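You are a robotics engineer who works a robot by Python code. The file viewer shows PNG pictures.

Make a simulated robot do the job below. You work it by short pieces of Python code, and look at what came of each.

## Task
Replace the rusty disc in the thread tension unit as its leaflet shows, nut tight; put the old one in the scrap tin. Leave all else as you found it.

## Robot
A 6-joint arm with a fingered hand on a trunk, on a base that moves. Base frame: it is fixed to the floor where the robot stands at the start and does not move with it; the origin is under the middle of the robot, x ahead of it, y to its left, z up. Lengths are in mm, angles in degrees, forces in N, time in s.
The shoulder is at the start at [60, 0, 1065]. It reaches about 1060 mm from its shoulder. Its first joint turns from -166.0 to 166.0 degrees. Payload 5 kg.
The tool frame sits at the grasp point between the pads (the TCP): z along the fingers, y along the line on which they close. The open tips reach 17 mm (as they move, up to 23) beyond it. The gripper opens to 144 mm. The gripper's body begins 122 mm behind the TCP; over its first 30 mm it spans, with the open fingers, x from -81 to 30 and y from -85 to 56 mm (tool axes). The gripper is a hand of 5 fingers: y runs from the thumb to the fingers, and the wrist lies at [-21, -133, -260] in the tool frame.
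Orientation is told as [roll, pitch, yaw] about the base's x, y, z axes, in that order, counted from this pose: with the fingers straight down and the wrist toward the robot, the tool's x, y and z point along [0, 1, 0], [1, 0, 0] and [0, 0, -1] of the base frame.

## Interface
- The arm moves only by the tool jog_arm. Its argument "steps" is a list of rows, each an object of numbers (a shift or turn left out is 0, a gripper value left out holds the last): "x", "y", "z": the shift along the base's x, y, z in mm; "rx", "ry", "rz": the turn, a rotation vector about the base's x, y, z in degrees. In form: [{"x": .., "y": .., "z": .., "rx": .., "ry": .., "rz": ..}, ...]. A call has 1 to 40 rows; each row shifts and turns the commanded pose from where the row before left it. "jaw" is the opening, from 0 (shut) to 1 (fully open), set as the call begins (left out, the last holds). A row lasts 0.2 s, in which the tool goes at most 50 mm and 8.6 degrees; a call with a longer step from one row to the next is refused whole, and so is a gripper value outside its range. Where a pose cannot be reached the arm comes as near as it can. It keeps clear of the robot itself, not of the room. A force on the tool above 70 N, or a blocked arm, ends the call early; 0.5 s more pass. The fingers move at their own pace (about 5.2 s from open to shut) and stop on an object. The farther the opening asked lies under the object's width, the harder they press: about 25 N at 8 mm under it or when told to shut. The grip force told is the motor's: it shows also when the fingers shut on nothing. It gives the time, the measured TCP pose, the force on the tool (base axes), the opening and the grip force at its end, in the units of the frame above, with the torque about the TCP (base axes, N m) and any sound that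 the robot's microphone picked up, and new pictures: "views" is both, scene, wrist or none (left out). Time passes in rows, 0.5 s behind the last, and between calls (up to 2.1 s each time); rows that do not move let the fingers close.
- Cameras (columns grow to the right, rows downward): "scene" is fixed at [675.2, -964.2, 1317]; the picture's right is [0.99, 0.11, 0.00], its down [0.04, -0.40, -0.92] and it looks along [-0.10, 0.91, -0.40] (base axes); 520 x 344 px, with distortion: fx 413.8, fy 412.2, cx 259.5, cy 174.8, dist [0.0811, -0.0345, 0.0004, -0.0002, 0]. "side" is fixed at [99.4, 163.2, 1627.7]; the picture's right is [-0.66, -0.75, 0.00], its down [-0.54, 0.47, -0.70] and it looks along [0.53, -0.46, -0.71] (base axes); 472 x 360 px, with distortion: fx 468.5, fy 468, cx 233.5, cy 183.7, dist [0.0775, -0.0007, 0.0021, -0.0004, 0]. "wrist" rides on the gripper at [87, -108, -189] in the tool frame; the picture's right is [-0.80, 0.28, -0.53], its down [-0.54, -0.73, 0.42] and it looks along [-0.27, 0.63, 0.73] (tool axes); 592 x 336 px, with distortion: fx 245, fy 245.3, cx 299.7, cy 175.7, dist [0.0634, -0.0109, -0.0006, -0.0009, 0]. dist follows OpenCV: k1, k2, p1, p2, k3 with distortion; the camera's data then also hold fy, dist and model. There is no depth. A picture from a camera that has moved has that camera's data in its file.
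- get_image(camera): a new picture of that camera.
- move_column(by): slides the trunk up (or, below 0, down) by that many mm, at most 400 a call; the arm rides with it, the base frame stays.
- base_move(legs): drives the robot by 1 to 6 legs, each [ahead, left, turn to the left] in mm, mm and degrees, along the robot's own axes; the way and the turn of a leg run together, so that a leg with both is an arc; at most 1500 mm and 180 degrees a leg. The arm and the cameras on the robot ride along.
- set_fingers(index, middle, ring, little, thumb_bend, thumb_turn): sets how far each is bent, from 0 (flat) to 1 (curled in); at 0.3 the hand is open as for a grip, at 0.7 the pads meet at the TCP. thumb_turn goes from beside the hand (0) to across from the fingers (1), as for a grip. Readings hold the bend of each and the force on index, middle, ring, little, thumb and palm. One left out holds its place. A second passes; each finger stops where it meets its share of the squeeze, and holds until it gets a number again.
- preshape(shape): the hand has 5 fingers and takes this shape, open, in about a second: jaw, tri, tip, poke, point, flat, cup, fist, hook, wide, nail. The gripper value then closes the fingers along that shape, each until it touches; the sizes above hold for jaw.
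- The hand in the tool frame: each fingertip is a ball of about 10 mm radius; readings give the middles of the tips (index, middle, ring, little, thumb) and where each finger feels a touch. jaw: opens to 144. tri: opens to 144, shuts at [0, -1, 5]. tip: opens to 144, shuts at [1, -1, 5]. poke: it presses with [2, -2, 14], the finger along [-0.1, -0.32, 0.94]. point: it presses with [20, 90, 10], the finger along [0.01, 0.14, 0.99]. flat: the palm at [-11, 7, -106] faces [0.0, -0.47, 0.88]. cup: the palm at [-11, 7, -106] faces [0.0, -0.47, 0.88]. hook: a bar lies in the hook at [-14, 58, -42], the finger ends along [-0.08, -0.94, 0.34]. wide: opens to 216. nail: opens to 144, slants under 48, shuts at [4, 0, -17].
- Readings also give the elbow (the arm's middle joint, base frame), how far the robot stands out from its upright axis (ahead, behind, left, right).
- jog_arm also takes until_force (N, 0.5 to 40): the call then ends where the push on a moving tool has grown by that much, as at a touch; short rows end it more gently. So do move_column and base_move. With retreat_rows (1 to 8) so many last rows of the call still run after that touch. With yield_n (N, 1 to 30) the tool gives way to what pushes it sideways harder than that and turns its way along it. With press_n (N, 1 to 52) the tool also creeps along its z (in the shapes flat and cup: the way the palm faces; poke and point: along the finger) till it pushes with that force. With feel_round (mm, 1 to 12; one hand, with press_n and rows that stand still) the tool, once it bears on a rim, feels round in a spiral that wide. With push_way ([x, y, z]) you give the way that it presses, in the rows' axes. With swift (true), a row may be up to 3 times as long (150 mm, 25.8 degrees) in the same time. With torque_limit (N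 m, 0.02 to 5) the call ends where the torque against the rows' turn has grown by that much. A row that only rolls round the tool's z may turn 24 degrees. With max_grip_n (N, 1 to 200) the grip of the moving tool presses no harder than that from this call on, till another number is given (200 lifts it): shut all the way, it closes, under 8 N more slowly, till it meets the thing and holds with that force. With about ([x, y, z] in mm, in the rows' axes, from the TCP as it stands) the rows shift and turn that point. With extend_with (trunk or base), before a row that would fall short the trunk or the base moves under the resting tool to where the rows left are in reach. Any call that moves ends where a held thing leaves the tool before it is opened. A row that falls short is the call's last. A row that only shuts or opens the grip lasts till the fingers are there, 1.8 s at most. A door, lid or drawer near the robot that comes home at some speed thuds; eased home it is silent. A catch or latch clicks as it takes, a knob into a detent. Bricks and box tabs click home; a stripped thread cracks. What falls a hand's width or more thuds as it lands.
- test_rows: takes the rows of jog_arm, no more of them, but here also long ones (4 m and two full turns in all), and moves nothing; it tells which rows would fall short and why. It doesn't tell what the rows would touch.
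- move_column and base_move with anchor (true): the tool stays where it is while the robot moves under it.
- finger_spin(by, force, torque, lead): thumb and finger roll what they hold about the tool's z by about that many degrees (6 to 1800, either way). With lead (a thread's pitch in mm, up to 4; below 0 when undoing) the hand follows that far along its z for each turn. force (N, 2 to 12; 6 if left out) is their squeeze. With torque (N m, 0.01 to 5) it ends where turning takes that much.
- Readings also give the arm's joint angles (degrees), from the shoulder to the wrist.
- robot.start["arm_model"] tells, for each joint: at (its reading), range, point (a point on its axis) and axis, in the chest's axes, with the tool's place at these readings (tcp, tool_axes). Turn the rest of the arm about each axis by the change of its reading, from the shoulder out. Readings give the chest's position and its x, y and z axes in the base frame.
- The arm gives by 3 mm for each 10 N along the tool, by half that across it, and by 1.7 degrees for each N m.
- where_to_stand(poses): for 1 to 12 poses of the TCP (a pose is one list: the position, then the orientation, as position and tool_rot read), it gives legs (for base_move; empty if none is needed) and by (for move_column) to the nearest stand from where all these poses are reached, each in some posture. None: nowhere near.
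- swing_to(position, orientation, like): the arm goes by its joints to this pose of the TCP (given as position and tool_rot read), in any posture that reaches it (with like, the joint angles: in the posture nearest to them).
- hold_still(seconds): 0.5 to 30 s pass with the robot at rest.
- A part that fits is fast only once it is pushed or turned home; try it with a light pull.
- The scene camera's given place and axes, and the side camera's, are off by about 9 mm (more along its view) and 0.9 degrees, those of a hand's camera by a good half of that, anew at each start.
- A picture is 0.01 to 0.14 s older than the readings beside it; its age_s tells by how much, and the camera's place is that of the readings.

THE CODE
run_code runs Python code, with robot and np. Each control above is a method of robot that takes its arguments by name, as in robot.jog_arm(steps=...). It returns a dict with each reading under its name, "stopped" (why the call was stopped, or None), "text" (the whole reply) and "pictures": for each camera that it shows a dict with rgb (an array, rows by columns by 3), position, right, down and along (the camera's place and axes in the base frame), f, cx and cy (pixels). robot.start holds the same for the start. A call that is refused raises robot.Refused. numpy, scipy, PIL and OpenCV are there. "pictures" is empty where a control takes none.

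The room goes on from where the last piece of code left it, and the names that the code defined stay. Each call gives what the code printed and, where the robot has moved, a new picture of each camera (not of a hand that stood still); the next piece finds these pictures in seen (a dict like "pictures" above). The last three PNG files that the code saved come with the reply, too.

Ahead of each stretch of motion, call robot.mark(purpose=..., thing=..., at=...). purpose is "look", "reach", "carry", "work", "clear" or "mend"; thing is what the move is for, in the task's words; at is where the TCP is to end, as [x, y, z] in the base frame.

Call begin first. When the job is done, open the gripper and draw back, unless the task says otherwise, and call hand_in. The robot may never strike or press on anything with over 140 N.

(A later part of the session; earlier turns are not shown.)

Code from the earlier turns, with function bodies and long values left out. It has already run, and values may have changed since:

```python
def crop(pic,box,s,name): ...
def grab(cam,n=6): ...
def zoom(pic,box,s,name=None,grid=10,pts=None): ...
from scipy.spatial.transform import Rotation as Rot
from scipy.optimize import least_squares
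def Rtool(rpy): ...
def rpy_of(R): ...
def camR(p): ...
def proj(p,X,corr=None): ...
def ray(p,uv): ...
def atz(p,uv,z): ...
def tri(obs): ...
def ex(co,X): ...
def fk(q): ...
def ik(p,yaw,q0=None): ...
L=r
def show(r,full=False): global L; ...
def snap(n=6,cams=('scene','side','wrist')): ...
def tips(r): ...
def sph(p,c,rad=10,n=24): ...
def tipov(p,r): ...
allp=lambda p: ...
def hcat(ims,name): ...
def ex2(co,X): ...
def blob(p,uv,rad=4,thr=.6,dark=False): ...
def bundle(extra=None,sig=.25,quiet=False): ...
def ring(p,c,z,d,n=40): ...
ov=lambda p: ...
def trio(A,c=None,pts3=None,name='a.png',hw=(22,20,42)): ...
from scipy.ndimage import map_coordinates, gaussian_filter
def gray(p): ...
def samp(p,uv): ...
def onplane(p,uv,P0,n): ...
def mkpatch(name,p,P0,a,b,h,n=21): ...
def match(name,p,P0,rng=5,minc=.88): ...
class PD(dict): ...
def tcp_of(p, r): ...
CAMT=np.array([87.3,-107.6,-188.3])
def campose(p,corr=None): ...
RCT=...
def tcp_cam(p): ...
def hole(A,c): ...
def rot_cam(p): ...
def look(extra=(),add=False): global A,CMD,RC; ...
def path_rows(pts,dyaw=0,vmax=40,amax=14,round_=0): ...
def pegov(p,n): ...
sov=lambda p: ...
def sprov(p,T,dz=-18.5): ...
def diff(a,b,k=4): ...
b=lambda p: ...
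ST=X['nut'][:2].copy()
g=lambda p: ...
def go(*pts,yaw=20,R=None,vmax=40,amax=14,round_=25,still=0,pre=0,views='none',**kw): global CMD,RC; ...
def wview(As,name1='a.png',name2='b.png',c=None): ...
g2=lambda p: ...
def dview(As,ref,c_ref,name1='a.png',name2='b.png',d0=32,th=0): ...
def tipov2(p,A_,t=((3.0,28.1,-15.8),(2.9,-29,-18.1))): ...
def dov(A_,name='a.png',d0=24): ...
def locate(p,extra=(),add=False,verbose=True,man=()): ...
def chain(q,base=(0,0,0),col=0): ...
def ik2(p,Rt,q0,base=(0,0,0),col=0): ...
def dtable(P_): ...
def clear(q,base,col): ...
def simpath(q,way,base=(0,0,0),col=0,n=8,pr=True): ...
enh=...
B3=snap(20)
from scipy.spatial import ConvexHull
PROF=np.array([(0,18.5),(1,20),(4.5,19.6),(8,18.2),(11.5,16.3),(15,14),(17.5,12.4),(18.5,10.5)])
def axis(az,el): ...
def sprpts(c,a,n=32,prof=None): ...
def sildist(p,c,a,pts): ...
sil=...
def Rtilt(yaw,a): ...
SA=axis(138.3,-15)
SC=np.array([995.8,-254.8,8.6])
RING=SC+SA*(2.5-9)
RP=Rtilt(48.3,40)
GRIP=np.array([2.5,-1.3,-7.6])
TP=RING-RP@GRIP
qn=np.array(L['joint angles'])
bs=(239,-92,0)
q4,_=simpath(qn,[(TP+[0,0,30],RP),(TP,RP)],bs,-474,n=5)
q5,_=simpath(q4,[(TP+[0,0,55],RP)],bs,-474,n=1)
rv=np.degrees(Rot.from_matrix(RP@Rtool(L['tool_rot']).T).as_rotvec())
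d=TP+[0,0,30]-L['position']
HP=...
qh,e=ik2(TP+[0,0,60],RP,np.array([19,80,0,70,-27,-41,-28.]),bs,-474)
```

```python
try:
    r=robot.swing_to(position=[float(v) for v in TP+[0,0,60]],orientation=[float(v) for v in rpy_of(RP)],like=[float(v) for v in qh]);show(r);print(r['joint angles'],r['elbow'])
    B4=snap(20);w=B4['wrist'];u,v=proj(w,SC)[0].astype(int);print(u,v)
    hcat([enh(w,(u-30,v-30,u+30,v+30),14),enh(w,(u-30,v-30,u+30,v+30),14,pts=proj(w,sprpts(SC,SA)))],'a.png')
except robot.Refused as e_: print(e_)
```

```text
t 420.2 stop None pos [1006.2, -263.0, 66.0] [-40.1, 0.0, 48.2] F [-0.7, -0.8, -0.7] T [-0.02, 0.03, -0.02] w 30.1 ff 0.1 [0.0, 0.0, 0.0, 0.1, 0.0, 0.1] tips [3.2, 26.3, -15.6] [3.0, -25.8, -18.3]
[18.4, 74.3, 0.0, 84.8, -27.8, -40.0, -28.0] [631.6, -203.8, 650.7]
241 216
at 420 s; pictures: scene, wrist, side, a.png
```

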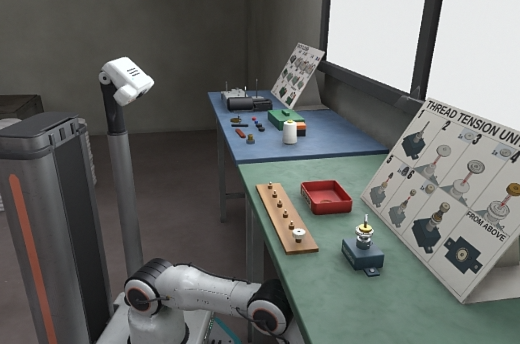

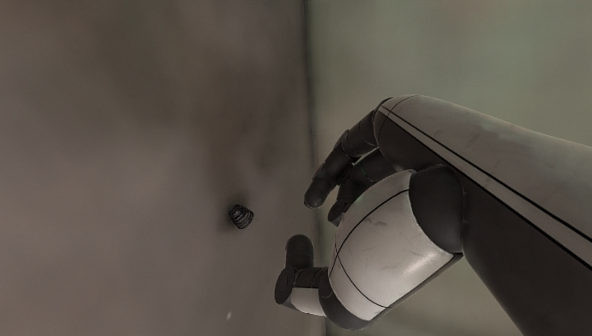

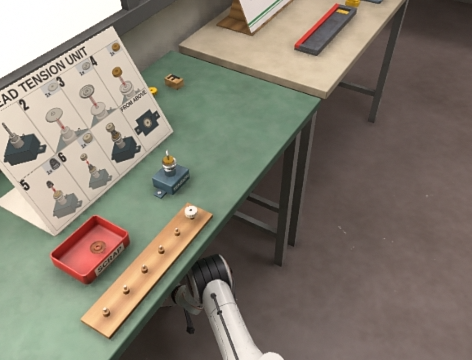

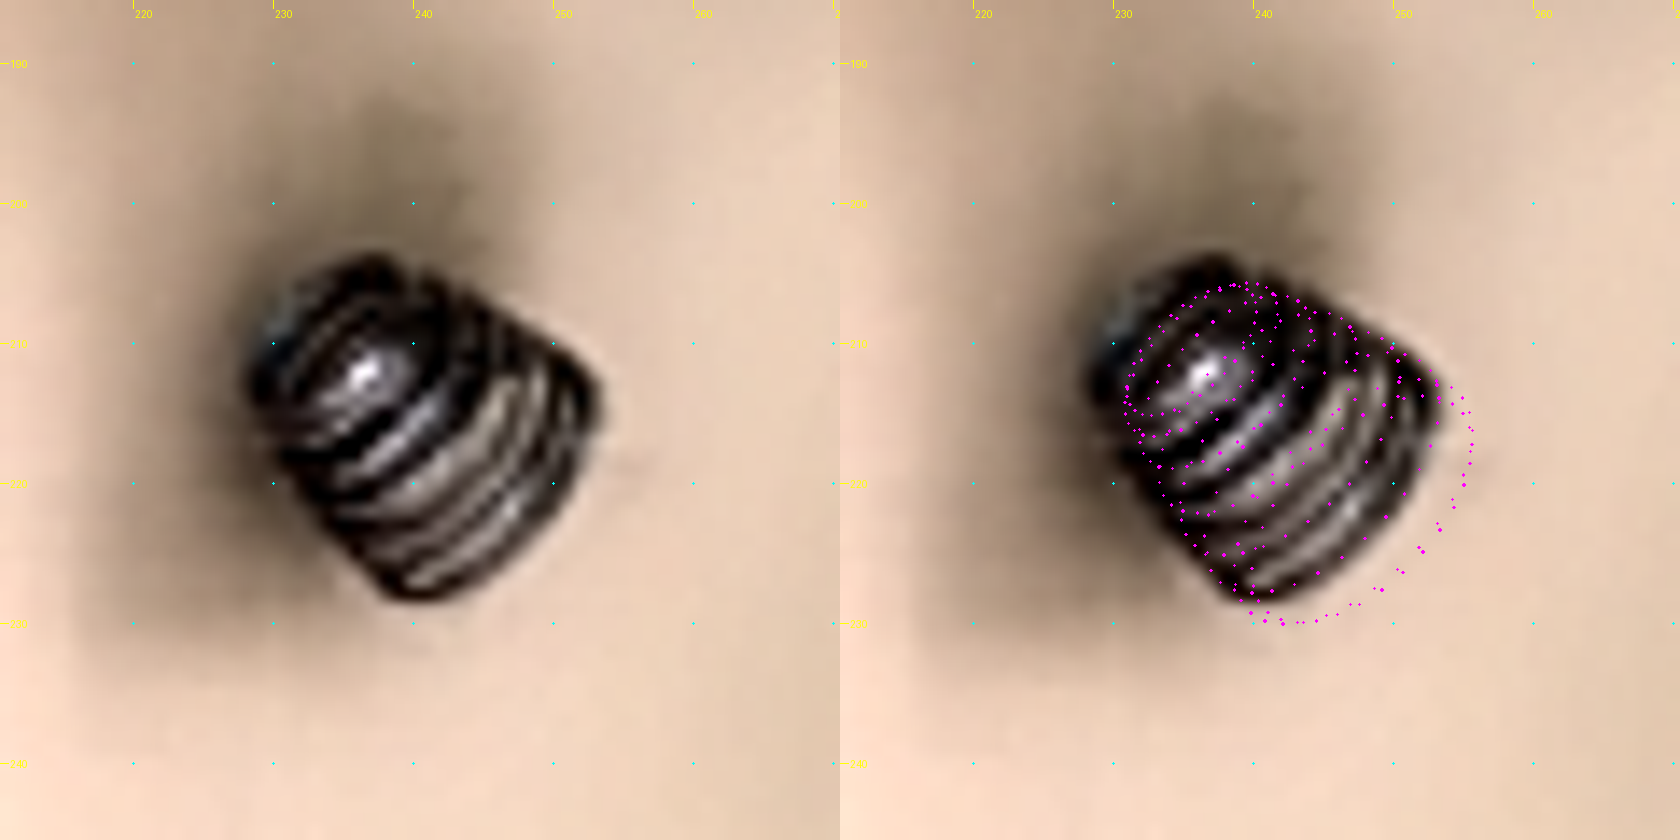

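```python
def silh(p,c0,rmax=22,n=36,skip=None):
    a=gaussian_filter(p['f64'].mean(2),.4);out=[]
    for t in np.linspace(0,2*np.pi,n,endpoint=False):
        rr=np.arange(rmax,3,-.1);xy=np.array(c0)+np.outer(rr,[np.cos(t),np.sin(t)]);v=map_coordinates(a,[xy[:,1],xy[:,0]],order=1)
        g_=v[:-10]-v[10:];i=np.argmax(g_>.7*g_.max());j=i+np.argmax(g_[i:i+10]);out.append(xy[j+5])
    return np.array(out)
w4=B4['wrist'];sil4=silh(w4,(240.5,216),18)
def shifted(p,d):
    q=dict(p);q['own']=np.r_[d,0,0,0];return q
def fit(views,x0,zsd=1.0):
    def f(x):
        global PROF
        P0=PROF;PROF=P0*[x[5],x[6]]
        r_=[sildist(shifted(p,x[7+3*i:10+3*i]),x[:3],axis(x[3],x[4]),s_)/.35 for i,(p,s_) in enumerate(views)];PROF=P0
        return np.concatenate(r_+[x[7:]/.9,[(x[2]-8.5)/zsd],(x[5:7]-1)/.05])
    s=least_squares(f,np.r_[x0,1,1,np.zeros(3*len(views))],loss='soft_l1');print(s.x,s.cost);return s.x
x=fit([(B3['wrist'],sil),(w4,sil4)],[*SC,138,-15])
PROF=PROF*x[5:7];SC=x[:3];SA=axis(*x[3:5]);w4['own']=np.r_[x[10:13],0,0,0]
enh(w4,(220,196,262,236),20,pts=np.vstack([sil4,proj(w4,sprpts(SC,SA))])).save('a.png')
CMD=tcp_cam(w4);RC=rot_cam(w4);print(CMD,PROF)
```

```text
[ 995.42 -253.84    8.03  135.53  -13.37    0.99    0.99   -1.2    -0.18    0.07    1.24    0.86   -0.05] 110.29955384773773
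[1005.97 -262.1    65.04] [[ 0.   18.39]
 [ 0.99 19.88]
 [ 4.47 19.48]
 [ 7.95 18.09]
 [11.43 16.2 ]
 [14.91 13.92]
 [17.4  12.32]
 [18.39 10.44]]
at 420 s; pictures: a.png
```

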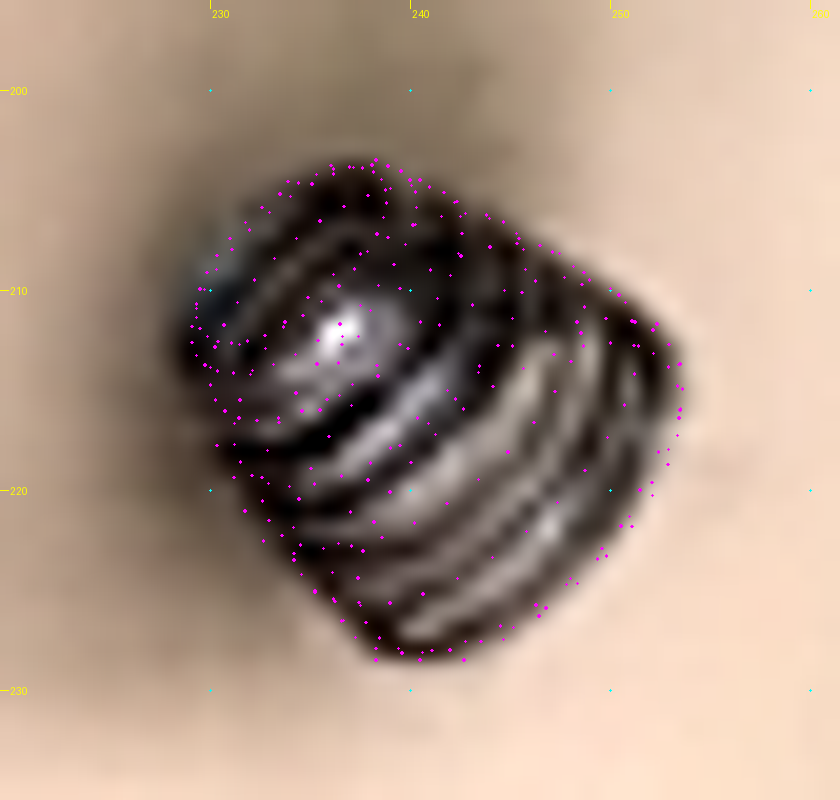

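```python
sil4=[(228,212.8),(229.3,208.3),(232.3,205.3),(235,203.9),(237.8,203.4),(241.5,205.0),(245.5,207.4),(250,210.0),(252.7,212),(253.7,215),(252.6,219),(250.3,223),(246.7,226.4),(243,228.3),(240,228.6),(237.6,227.8),(234,224),(231.4,220.7),(229.6,217.3)]
w4.pop('own')
x=fit([(B3['wrist'],sil),(w4,sil4)],[*SC,138,-15])
PROF=PROF*x[5:7];SC=x[:3];SA=axis(*x[3:5]);AZ=x[3];w4['own']=np.r_[x[10:13],0,0,0]
CMD=tcp_cam(w4);RC=rot_cam(w4);print(CMD,PROF.T)
RP=Rtilt(AZ-90,40);RING=SC+SA*(2.5-9);TP=RING-RP@GRIP;print(TP)
r=go(TP+[0,0,22],R=RP,amax=4,vmax=9,jaw=26/144)
B5=snap(20);w=B5['wrist'];u,v=proj(w,SC)[0].astype(int);print(u,v,tcp_cam(w))
hcat([enh(w,(u-22,v-22,u+22,v+22),20),enh(w,(u-22,v-22,u+22,v+22),20,pts=proj(w,sprpts(SC,SA)))],'a.png')
```

```text
[ 994.88 -253.91    8.09  136.98  -18.69    1.04    1.01   -1.85    0.03   -0.43    1.08    0.69    0.55] 7.329759005500315
[1006.46 -261.93   64.66] [[ 0.    1.03  4.64  8.26 11.87 15.48 18.06 19.1 ]
 [18.65 20.16 19.76 18.35 16.43 14.12 12.5  10.59]]
[1005.24 -261.8     5.96]
t 422.0 stop None pos [1005.2, -262.8, 29.3] [-39.8, 0.2, 47.2] F [-0.6, -0.8, 0.9] T [0.01, -0.04, -0.02] w 26.2 ff 0.0 [0.0, 0.1, 0.0, 0.1, 0.1, 0.0] tips [3.4, 23.1, -16.4] [3.3, -24.5, -17.7]
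   joints allow a turn about the tool's z of [190.0, -30.0]
274 217 [1004.59 -262.67   28.67]
at 422 s; pictures: scene, wrist, side, a.png
```

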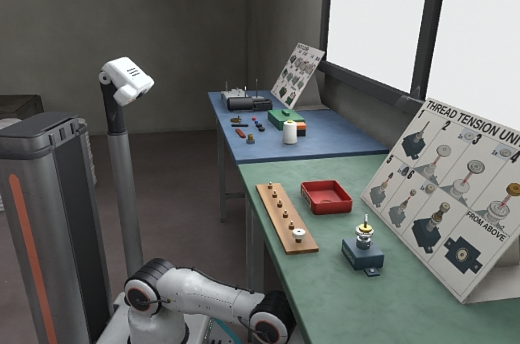

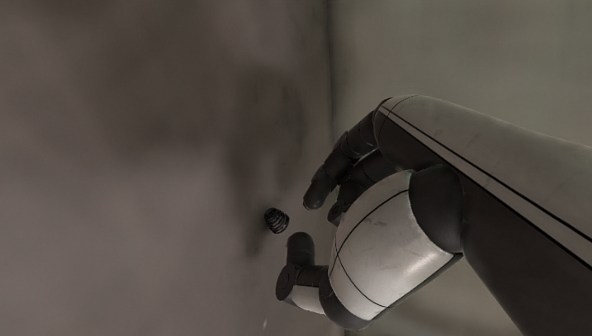

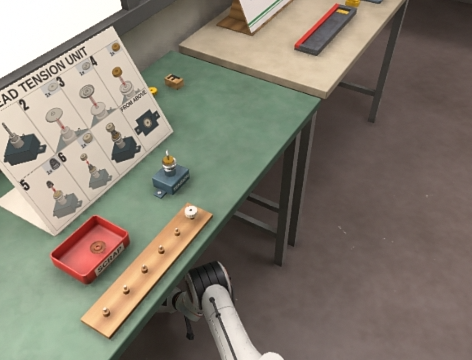

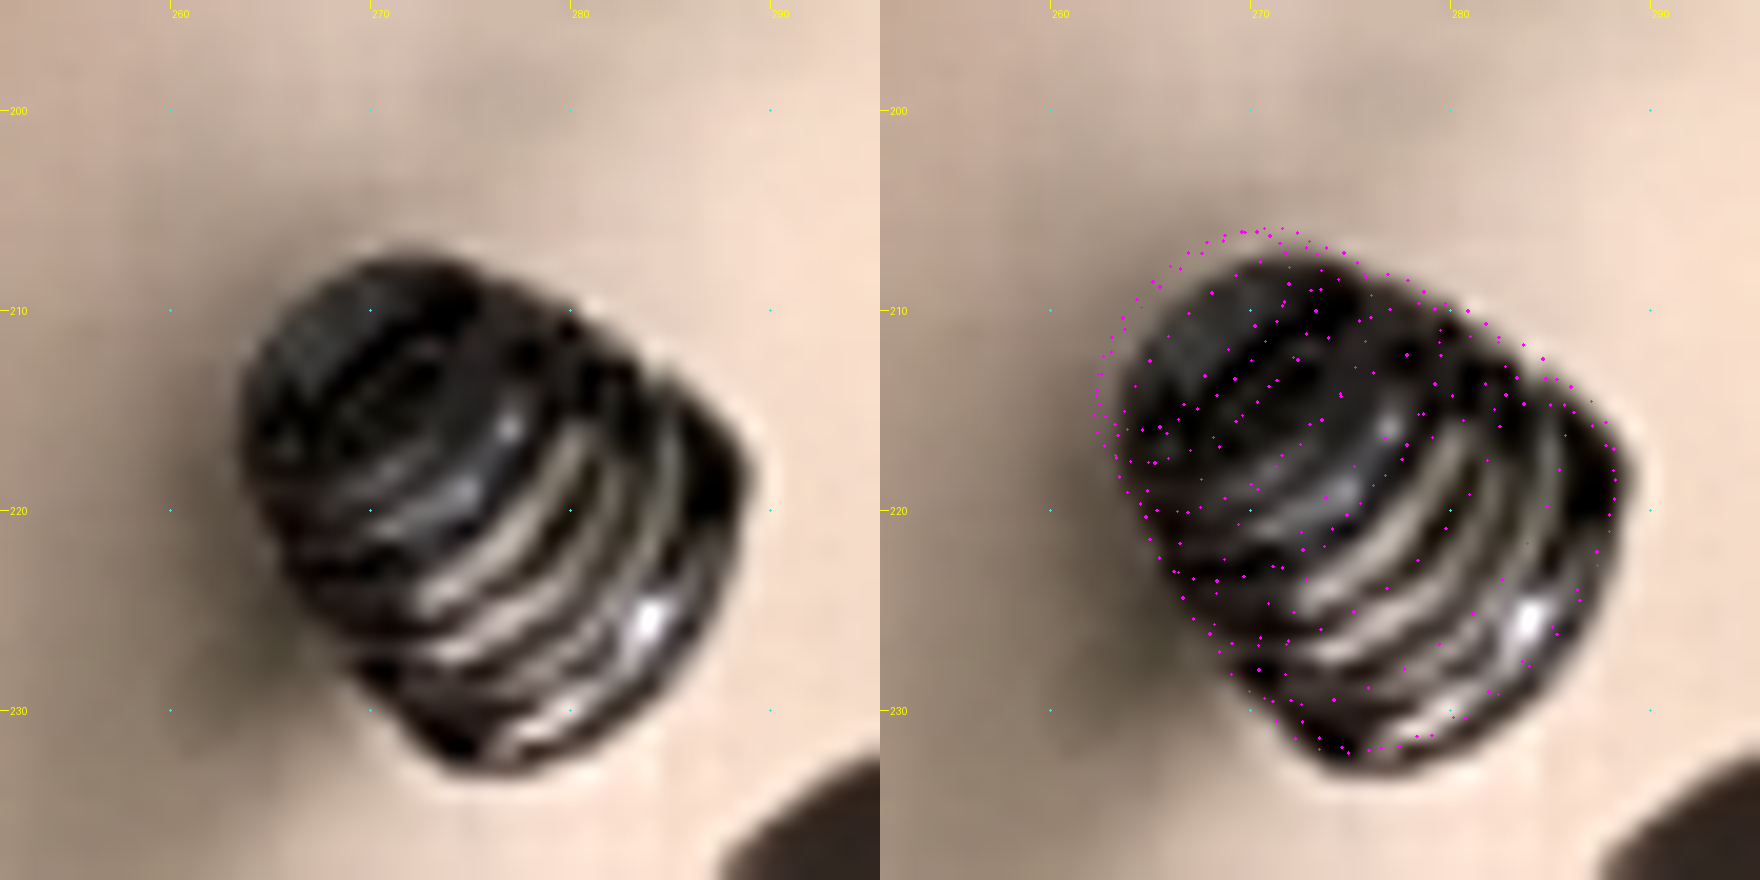

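```python
w5=B5['wrist']
sil5=[(263.3,215.5),(264.3,212),(267,209),(270,207.2),(273,206.9),(277,208.4),(281,210.4),(285.5,213.6),(288.5,216.3),(289.2,219),(288.4,223.5),(286.3,227.5),(283,231),(279,232.9),(275.5,233.4),(272.8,232.2),(269,228.3),(266,224),(264,219.5)]
w4.pop('own')
x=fit([(B3['wrist'],sil),(w4,sil4),(w5,sil5)],[*SC,137,-17])
PROF=PROF*x[5:7];SC=x[:3];SA=axis(*x[3:5]);AZ=x[3];w5['own']=np.r_[x[13:16],0,0,0]
CMD=tcp_cam(w5);RC=rot_cam(w5);print(CMD)
RP=Rtilt(AZ-90,40);RING=SC+SA*(2.5-9);TP=RING-RP@GRIP;print(TP)
r=go(TP+[0,0,14],TP,R=RP,amax=2,vmax=3.5,until_force=2.5,round_=4)
B6=snap(20);w=B6['wrist'];u,v=proj(w,SC)[0].astype(int);print(u,v,tcp_cam(w))
def toolcam():
    return dict(w,position=CAMT.copy(),R=RCT.copy(),own=np.zeros(6))
TC=toolcam()
camR_old=camR
want=sprpts(RP.T@(SC-TP),RP.T@SA)
hcat([enh(w,(u-25,v-25,u+25,v+25),17),enh(w,(u-25,v-25,u+25,v+25),17,pts=proj(TC,want))],'a.png')
```

```text
[ 995.5  -254.61    8.29  136.64  -18.76    1.      1.01   -0.94    0.06   -0.6     1.64    1.29    0.29   -0.4    -0.34    0.33] 10.097955825735525
[1004.74 -262.33   28.17]
[1005.81 -262.56    6.17]
t 424.0 stop None pos [1006.1, -262.0, 6.9] [-40.0, -0.1, 46.8] F [-0.7, 0.6, -0.4] T [0.02, 0.02, -0.02] w 26.2 ff 0.0 [0.0, 0.0, 0.0, 0.1, 0.0, 0.0] tips [3.4, 23.1, -16.4] [3.3, -24.5, -17.7]
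   joints allow a turn about the tool's z of [160.0, -30.0]
297 221 [1006.21 -262.53    5.12]
at 424 s; pictures: scene, wrist, side, a.png
```

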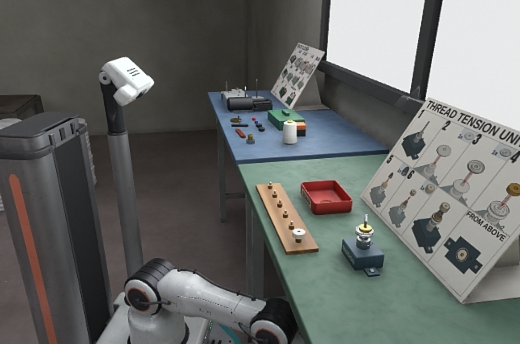

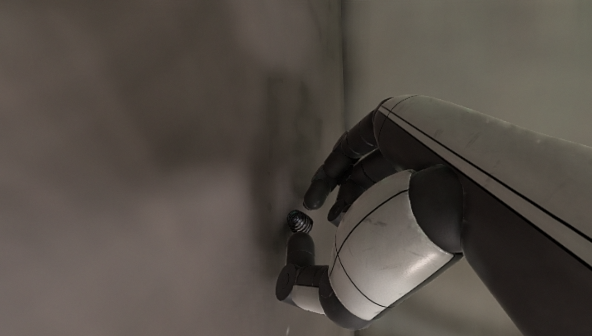

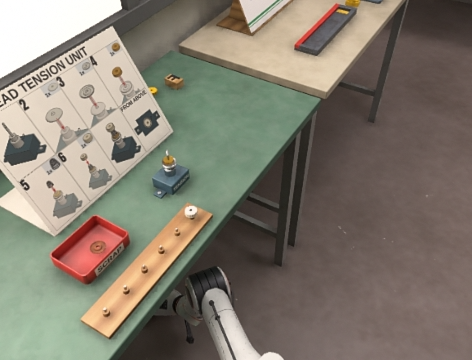

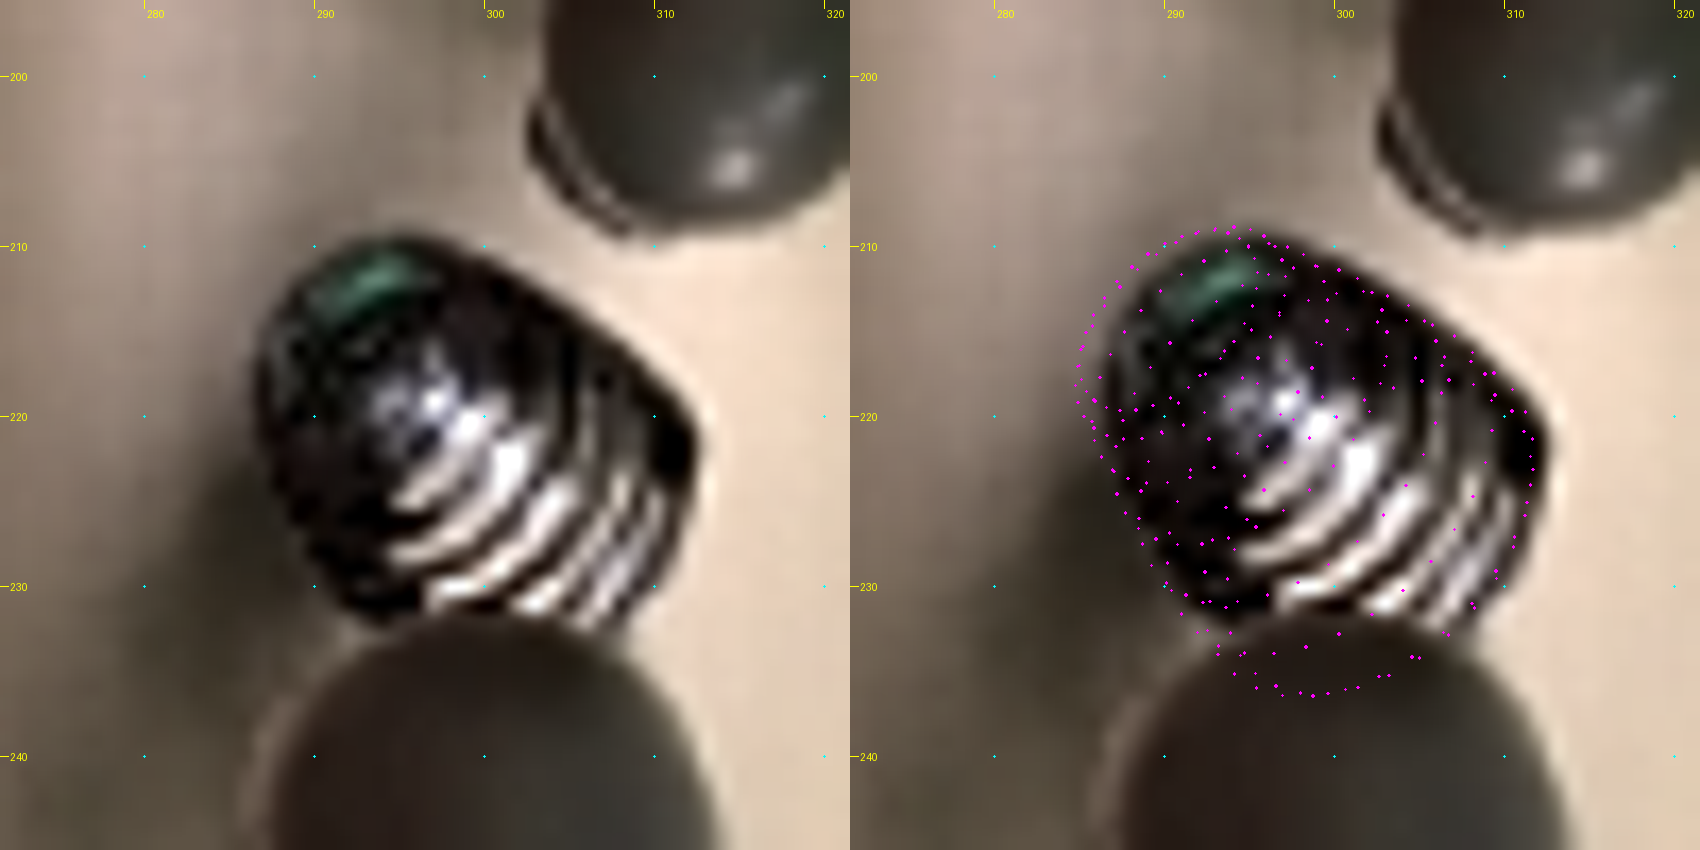

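```python
r=robot.jog_arm(steps=[dict(x=0)]*3,jaw=0,max_grip_n=4,views='none');show(r)
B7=snap(20);w=B7['wrist']
def inhand(B_,name='a.png'):
    w=B_['wrist'];hcat([enh(w,(275,196,325,246),17),enh(w,(275,196,325,246),17,pts=proj(TC,want))],name)
inhand(B7)
```

```text
t 425.7 stop None pos [1006.6, -262.4, 6.4] [-40.0, -0.1, 46.8] F [0.9, 0.3, 1.4] T [0.02, 0.02, -0.01] w 12.0 ff 3.7 [3.2, 0.0, 0.1, 0.1, 3.1, 0.1] tips [4.3, 15.3, -15.5] [2.2, -18.6, -17.4]
   mean force [-0.09, 0.39, 0.67]
   touch [[3.9, 7.1, -11.5], None, None, None, [3.6, -10.7, -9.8]]
   joints allow a turn about the tool's z of [160.0, -30.0]
at 426 s; pictures: scene, wrist, side, a.png
```

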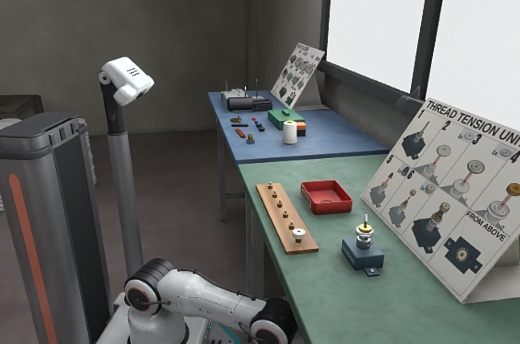

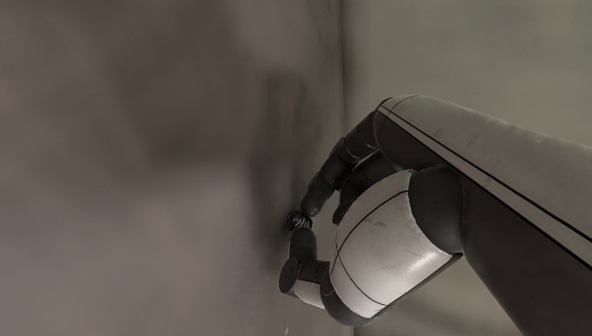

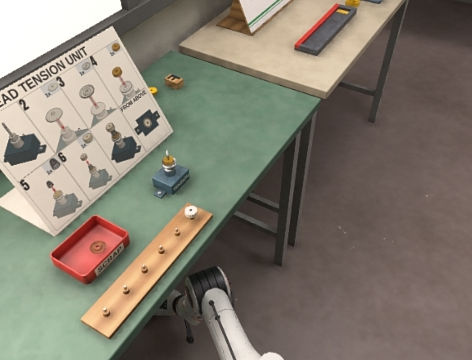

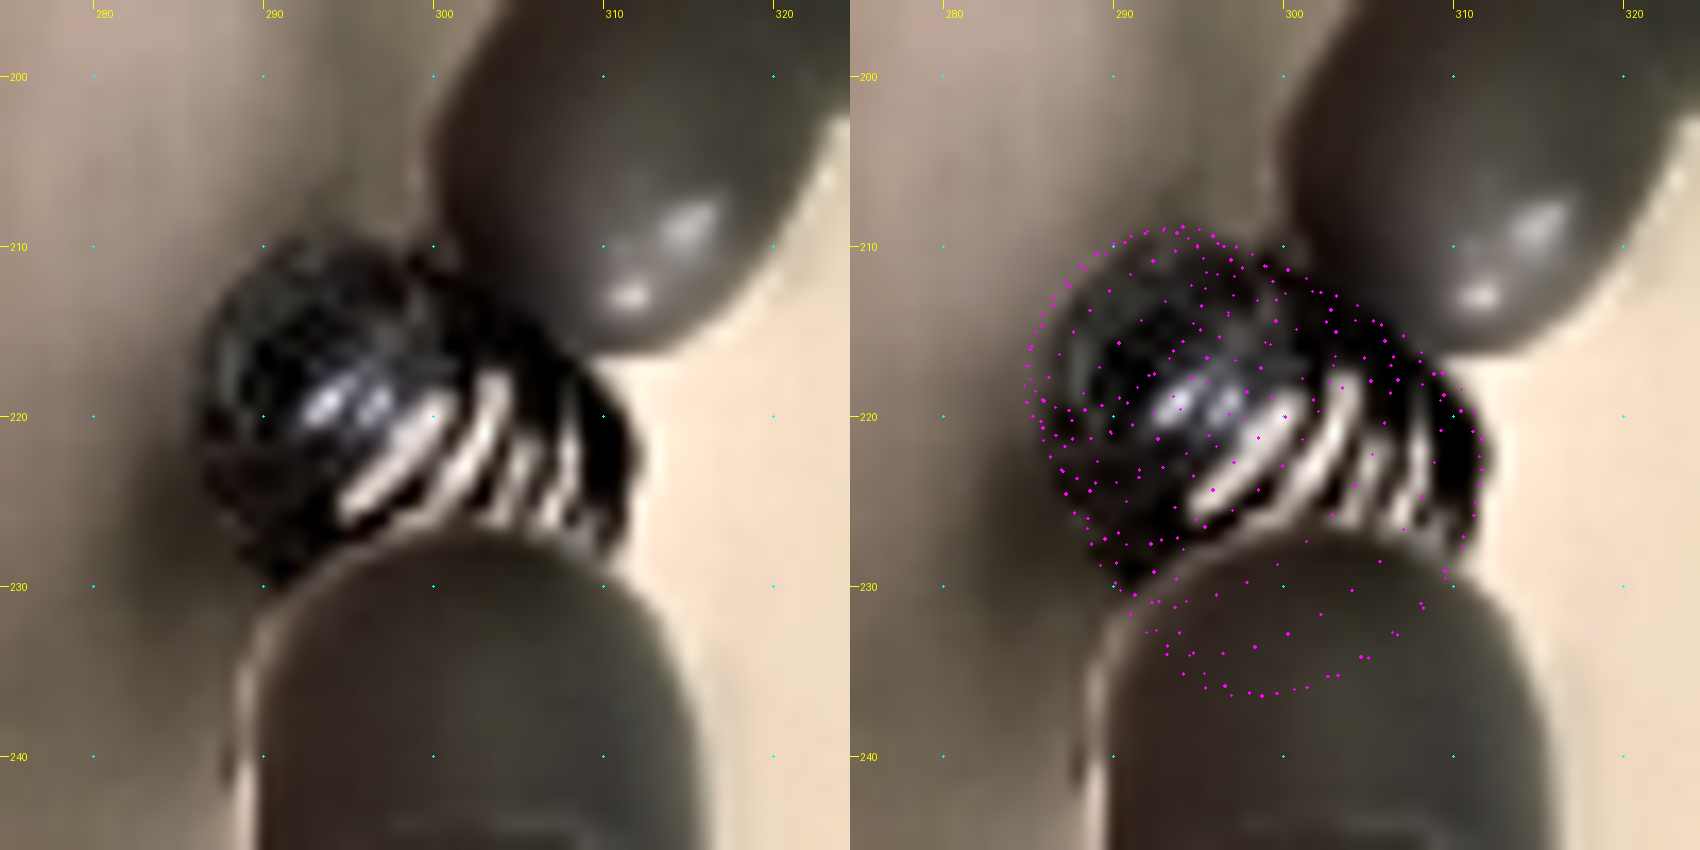

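```python
r=robot.jog_arm(steps=[dict(z=.5),dict(z=1),dict(z=2),dict(z=2),dict(z=1.5),dict(z=1)]+[dict(x=0)]*3,views='none');show(r)
B8=snap(20);inhand(B8)
```

```text
t 427.7 stop None pos [1005.4, -262.6, 13.5] [-40.0, -0.1, 46.8] F [0.0, -0.2, 0.6] T [-0.01, -0.01, 0.0] w 11.9 ff 4.4 [2.6, 0.0, 0.1, 0.0, 2.8, 0.0] tips [4.3, 15.3, -15.5] [2.2, -18.6, -17.4]
   mean force [-0.48, -0.43, -0.13]
   touch [[4.4, 6.6, -11.1], None, None, None, [0.9, -11.5, -7.9]]
   joints allow a turn about the tool's z of [170.0, -30.0]
at 428 s; pictures: scene, wrist, side, a.png
```

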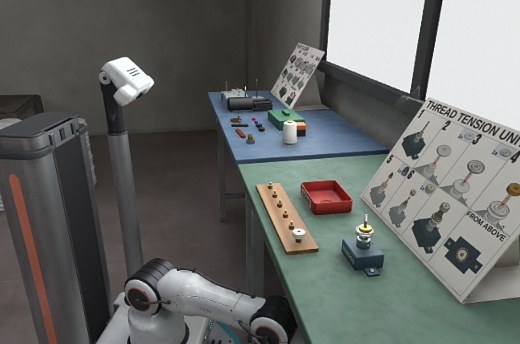

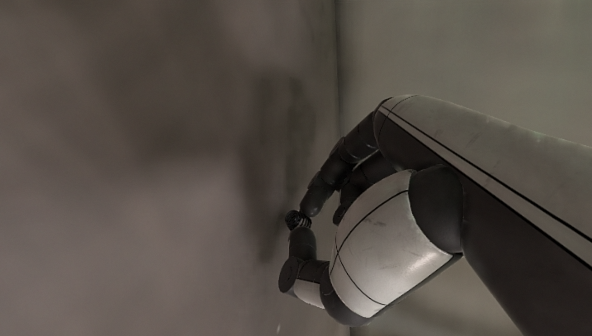

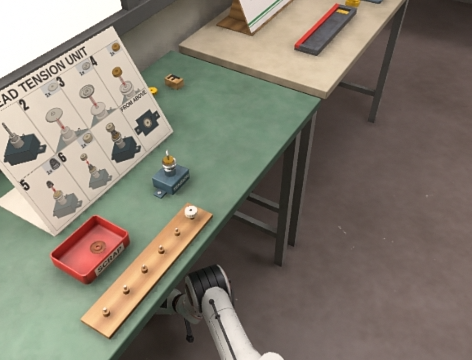

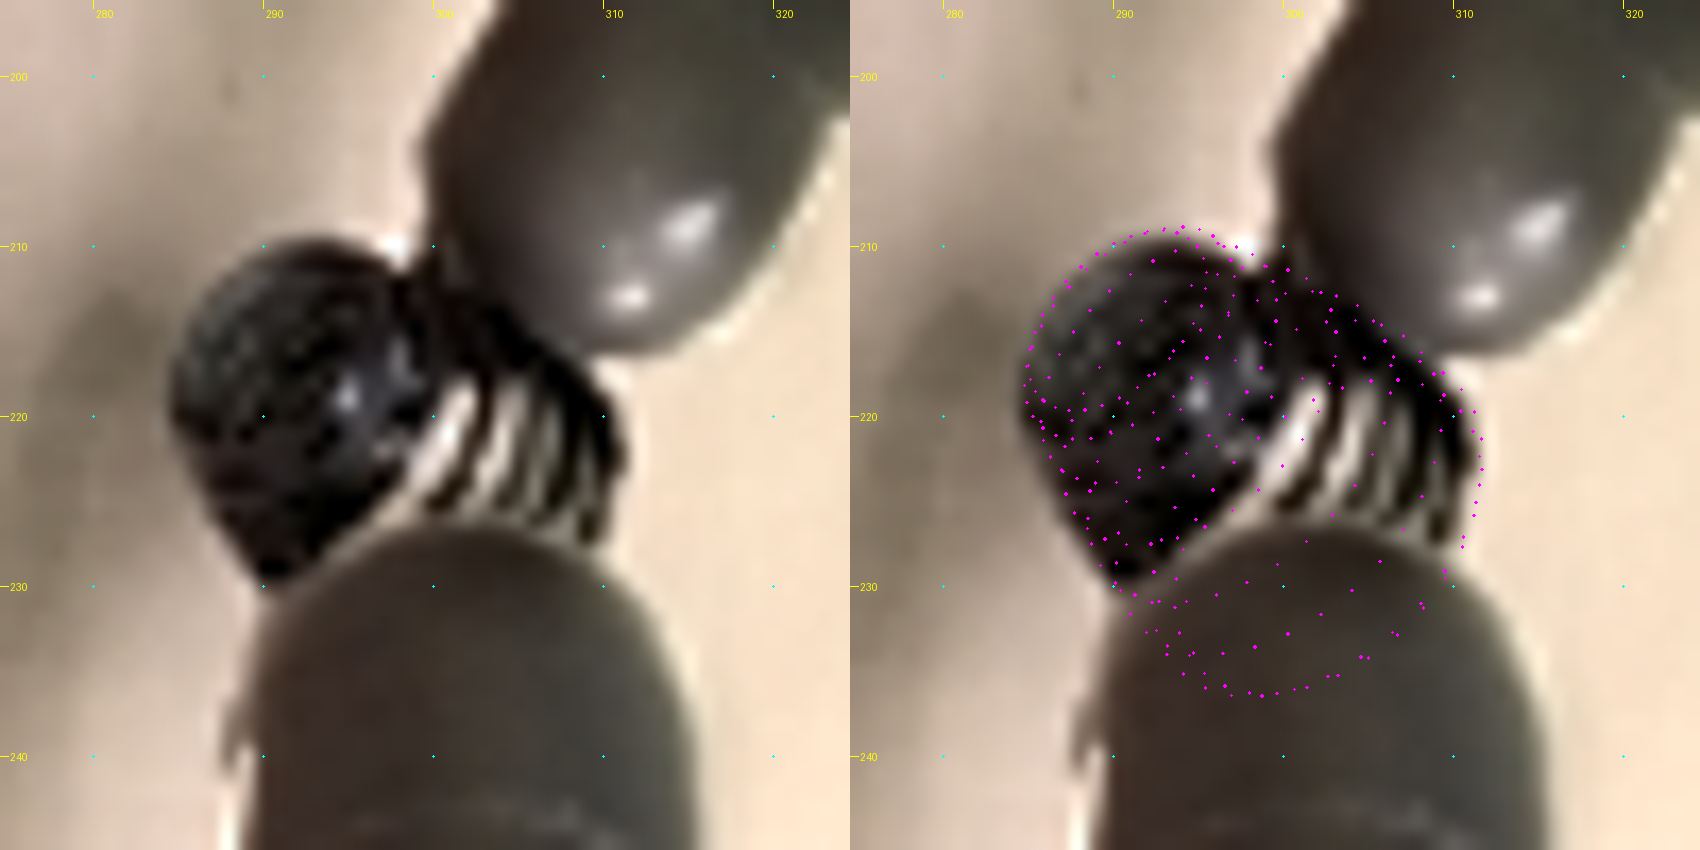

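```python
r=robot.hold_still(seconds=4);show(r)
B9=snap(20)
hcat([enh(B_['wrist'],(275,196,325,246),17,pts=proj(TC,want)[ConvexHull(proj(TC,want)).vertices]) for B_ in(B8,B9)],'a.png')
def shift(a,b_,box=(281,206,314,231)):
    yy,xx=np.mgrid[box[1]:box[3],box[0]:box[2]];uv=np.stack([xx.ravel(),yy.ravel()],1).astype(float);T=samp(a,uv);T=(T-T.mean())/T.std()
    def f(d):
        v=samp(b_,uv+d-10);return (v-v.mean())/v.std()-T
    s=least_squares(f,[10.1,10.1],diff_step=.005);return s.x-10,1-(s.fun**2).mean()/2
print(shift(B8['wrist'],B9['wrist']),shift(B8['wrist'],B9['wrist'],(280,206,298,228)))
```

```text
t 431.7 stop None pos [1005.4, -262.6, 13.4] [-40.0, -0.1, 46.8] F [1.0, 0.0, 0.6] T [0.03, -0.01, 0.04] w 11.8 ff 4.0 [2.6, 0.0, 0.0, 0.1, 2.9, 0.1] tips [4.3, 15.3, -15.5] [2.2, -18.6, -17.4]
   mean force [0.09, -0.11, 0.01]
   touch [[3.8, 7.5, -11.2], None, None, None, [1.1, -10.4, -7.6]]
(array([-0.04, -0.05]), np.float64(0.9976319410018796)) (array([-0.05, -0.05]), np.float64(0.9968387444228154))
at 432 s; pictures: scene, wrist, side, a.png
```

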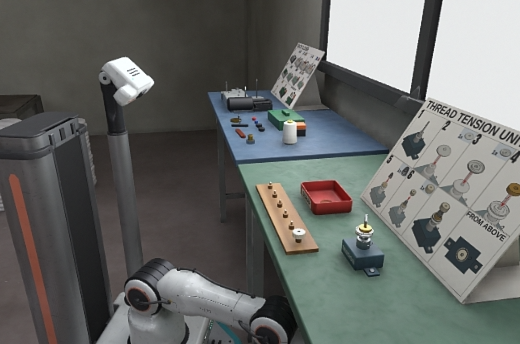

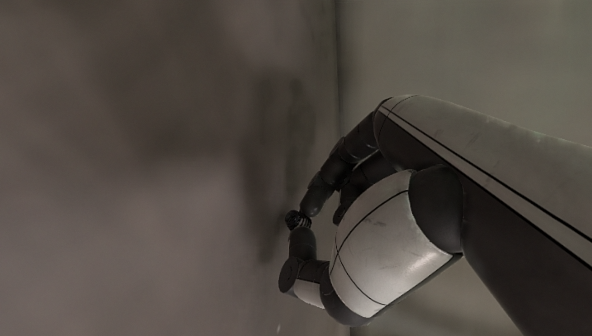

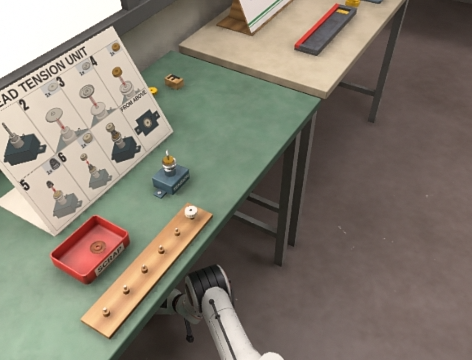

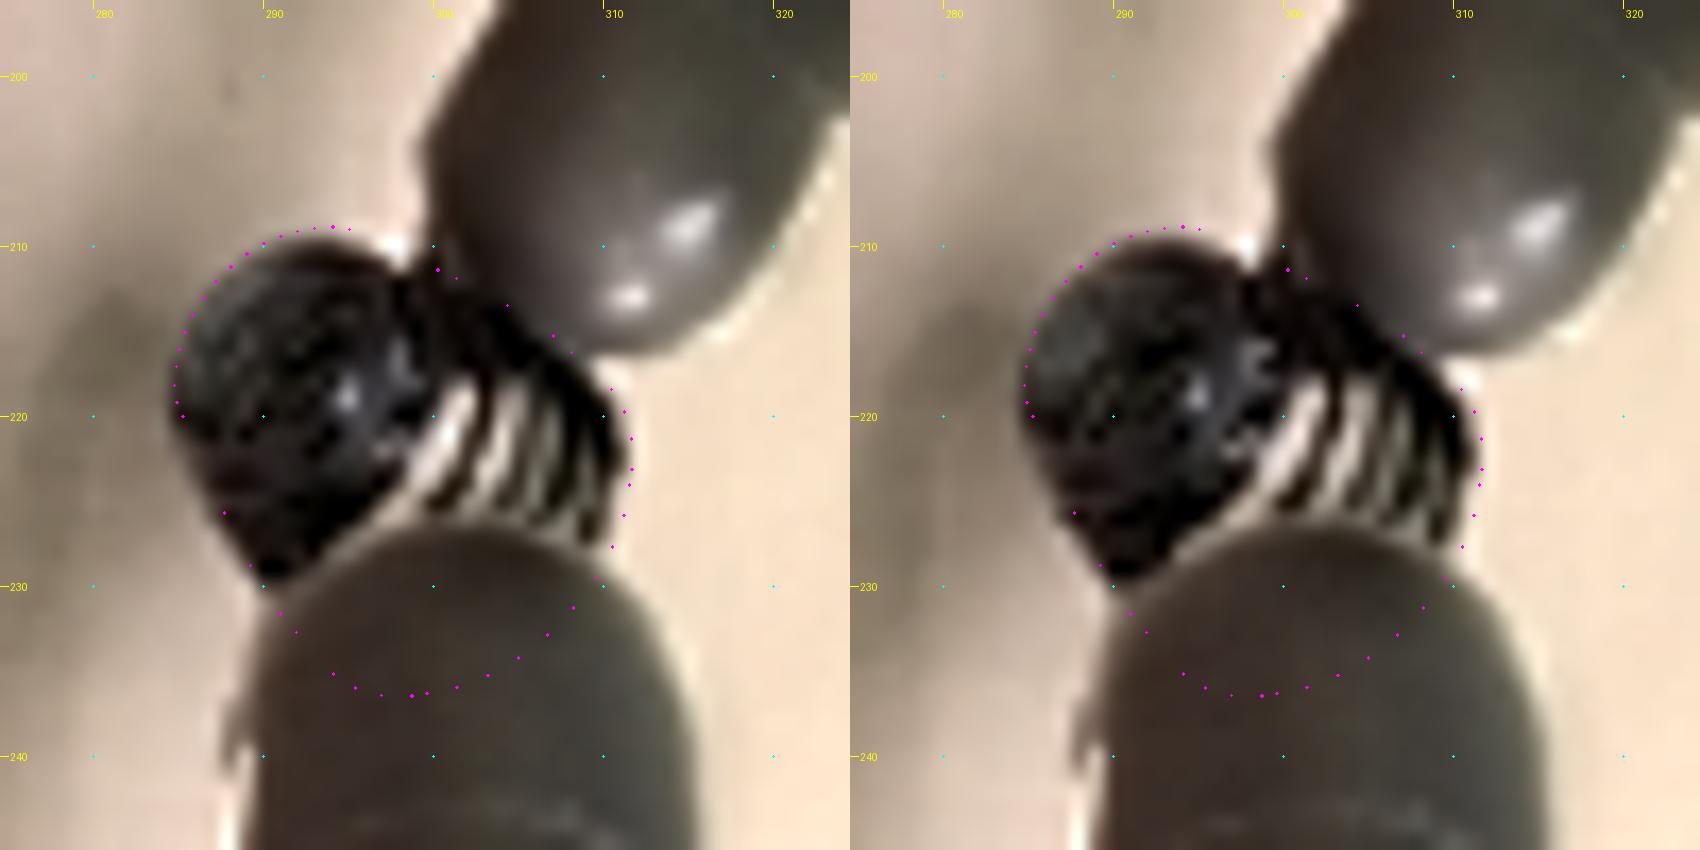

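```python
robot.mark(purpose='carry',thing='spring',at=[ST[0],ST[1],905])
CMD=np.array(L['position']);RC=Rtool(L['tool_rot'])
r=go(CMD+[0,0,35],yaw=None,amax=3,vmax=10)
if r['stopped'] is None:
    bp=r['robot x, y, heading'];r=robot.base_move(legs=[[-bp[0],-bp[1],0]]);show(r);print(r['robot x, y, heading'],r['joint angles'])
B10=snap(12);print(shift(B8['wrist'],B10['wrist']))
hcat([enh(B_['wrist'],(275,196,325,246),17,pts=proj(TC,want)[ConvexHull(proj(TC,want)).vertices]) for B_ in(B9,B10)],'a.png')
qn=np.array(L['joint angles']);RF=Rtilt(-50,-69)
for P_,R_ in(([470,-400,490],Rtilt(-25,-30)),([480,-400,500],RF),([520,-380,500],Rtilt(-10,0))):
    qh,e=ik2(np.array(P_),R_,np.array([55,18,0,107,60,50,-82.]),(0,0,0),-474);print(qh,e)
    for u in np.linspace(0,1,7):
        q=qn+(qh-qn)*u;T,R,_=chain(q,(0,0,0),-474);H=T+HP@R.T;print(np.round(T),np.round(rpy_of(R)),H[:,2].min().round(),clear(q,(0,0,0),-474).min().round())
    print([clear(qh,(0,0,0),c).min().round() for c in range(0,-475,-50)])
```

```text
t 433.4 stop None pos [1006.6, -263.8, 49.5] [-40.1, -0.2, 46.8] F [-0.9, 0.0, 0.1] T [0.03, -0.04, 0.01] w 11.8 ff 3.9 [2.7, 0.0, 0.0, 0.0, 2.8, 0.0] tips [4.3, 15.3, -15.5] [2.2, -18.6, -17.4]
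   touch [[2.9, 6.7, -11.0], None, None, None, [0.5, -10.9, -8.4]]
   joints allow a turn about the tool's z of [200.0, -20.0]
t 435.3 stop None pos [764.9, -171.0, 48.2] [-40.1, -0.2, 46.8] F [-0.2, 0.2, -1.1] T [-0.03, -0.01, 0.01] w 11.8 ff 3.9 [2.6, 0.0, 0.0, 0.1, 2.7, 0.0] tips [4.3, 15.3, -15.5] [2.2, -18.6, -17.4]
   touch [[2.6, 7.6, -10.7], None, None, None, [1.3, -10.1, -8.0]]
[-3.1, -1.8, 0.0] [18.0, 76.8, 0.0, 83.0, -24.3, -40.6, -29.5]
(array([ 0.17, -0.02]), np.float64(0.8567290848582323))
[ 64.71  21.98  -0.   102.29  38.85  65.52 -81.02] 3.4342067629121044e-05
[ 768. -170.   49.] [-40.  -0.  47.] 44.0 148.0
[ 719. -320.  102.] [-36.   6.  25.] 101.0 148.0
[ 635. -411.  154.] [-29.  11.   7.] 150.0 154.0
[ 553. -444.  211.] [-17.  14.  -7.] 205.0 183.0
[ 499. -438.  280.] [ -2.  14. -15.] 276.0 235.0
[ 476. -417.  371.] [ 14.  10. -21.] 371.0 267.0
[ 470. -400.  490.] [ 30.  -0. -25.] 491.0 253.0
[np.float64(196.0), np.float64(171.0), np.float64(154.0), np.float64(147.0), np.float64(147.0), np.float64(148.0), np.float64(157.0), np.float64(176.0), np.float64(203.0), np.float64(236.0)]
[ 72.8   29.05   0.   114.53  70.19  79.4  -87.29] 3.071497189149249e-05
[ 768. -170.   49.] [-40.  -0.  47.] 44.0 148.0
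[ 672. -324.   68.] [-31.   8.  19.] 66.0 158.0
[ 550. -382.   93.] [-18.  16.  -3.] 86.0 182.0
[ 470. -365.  139.] [  1.  22. -17.] 128.0 219.0
[ 456. -333.  218.] [ 24.  21. -27.] 208.0 272.0
[ 479. -340.  341.] [ 47.  14. -36.] 319.0 323.0
[ 480. -400.  500.] [ 69.   0. -50.] 449.0 301.0
[np.float64(200.0), np.float64(179.0), np.float64(170.0), np.float64(169.0), np.float64(169.0), np.float64(177.0), np.float64(196.0), np.float64(222.0), np.float64(250.0), np.float64(284.0)]
[ 49.36  13.56  -0.   105.4   27.58  43.56 -77.12] 4.4264706857299095e-05
[ 768. -170.   49.] [-40.  -0.  47.] 44.0 148.0
[ 753. -290.  126.] [-40.   4.  31.] 125.0 135.0
[ 706. -374.  200.] [-36.   7.  16.] 199.0 123.0
[ 646. -420.  272.] [-30.   8.   5.] 270.0 141.0
[ 590. -430.  343.] [-21.   8.  -3.] 342.0 158.0
[ 547. -414.  417.] [-11.   6.  -8.] 420.0 167.0
[ 520. -380.  500.] [  0.  -0. -10.] 506.0 152.0
[np.float64(157.0), np.float64(119.0), np.float64(87.0), np.float64(67.0), np.float64(63.0), np.float64(63.0), np.float64(68.0), np.float64(88.0), np.float64(114.0), np.float64(139.0)]
at 435 s; pictures: scene, wrist, side, a.png
```

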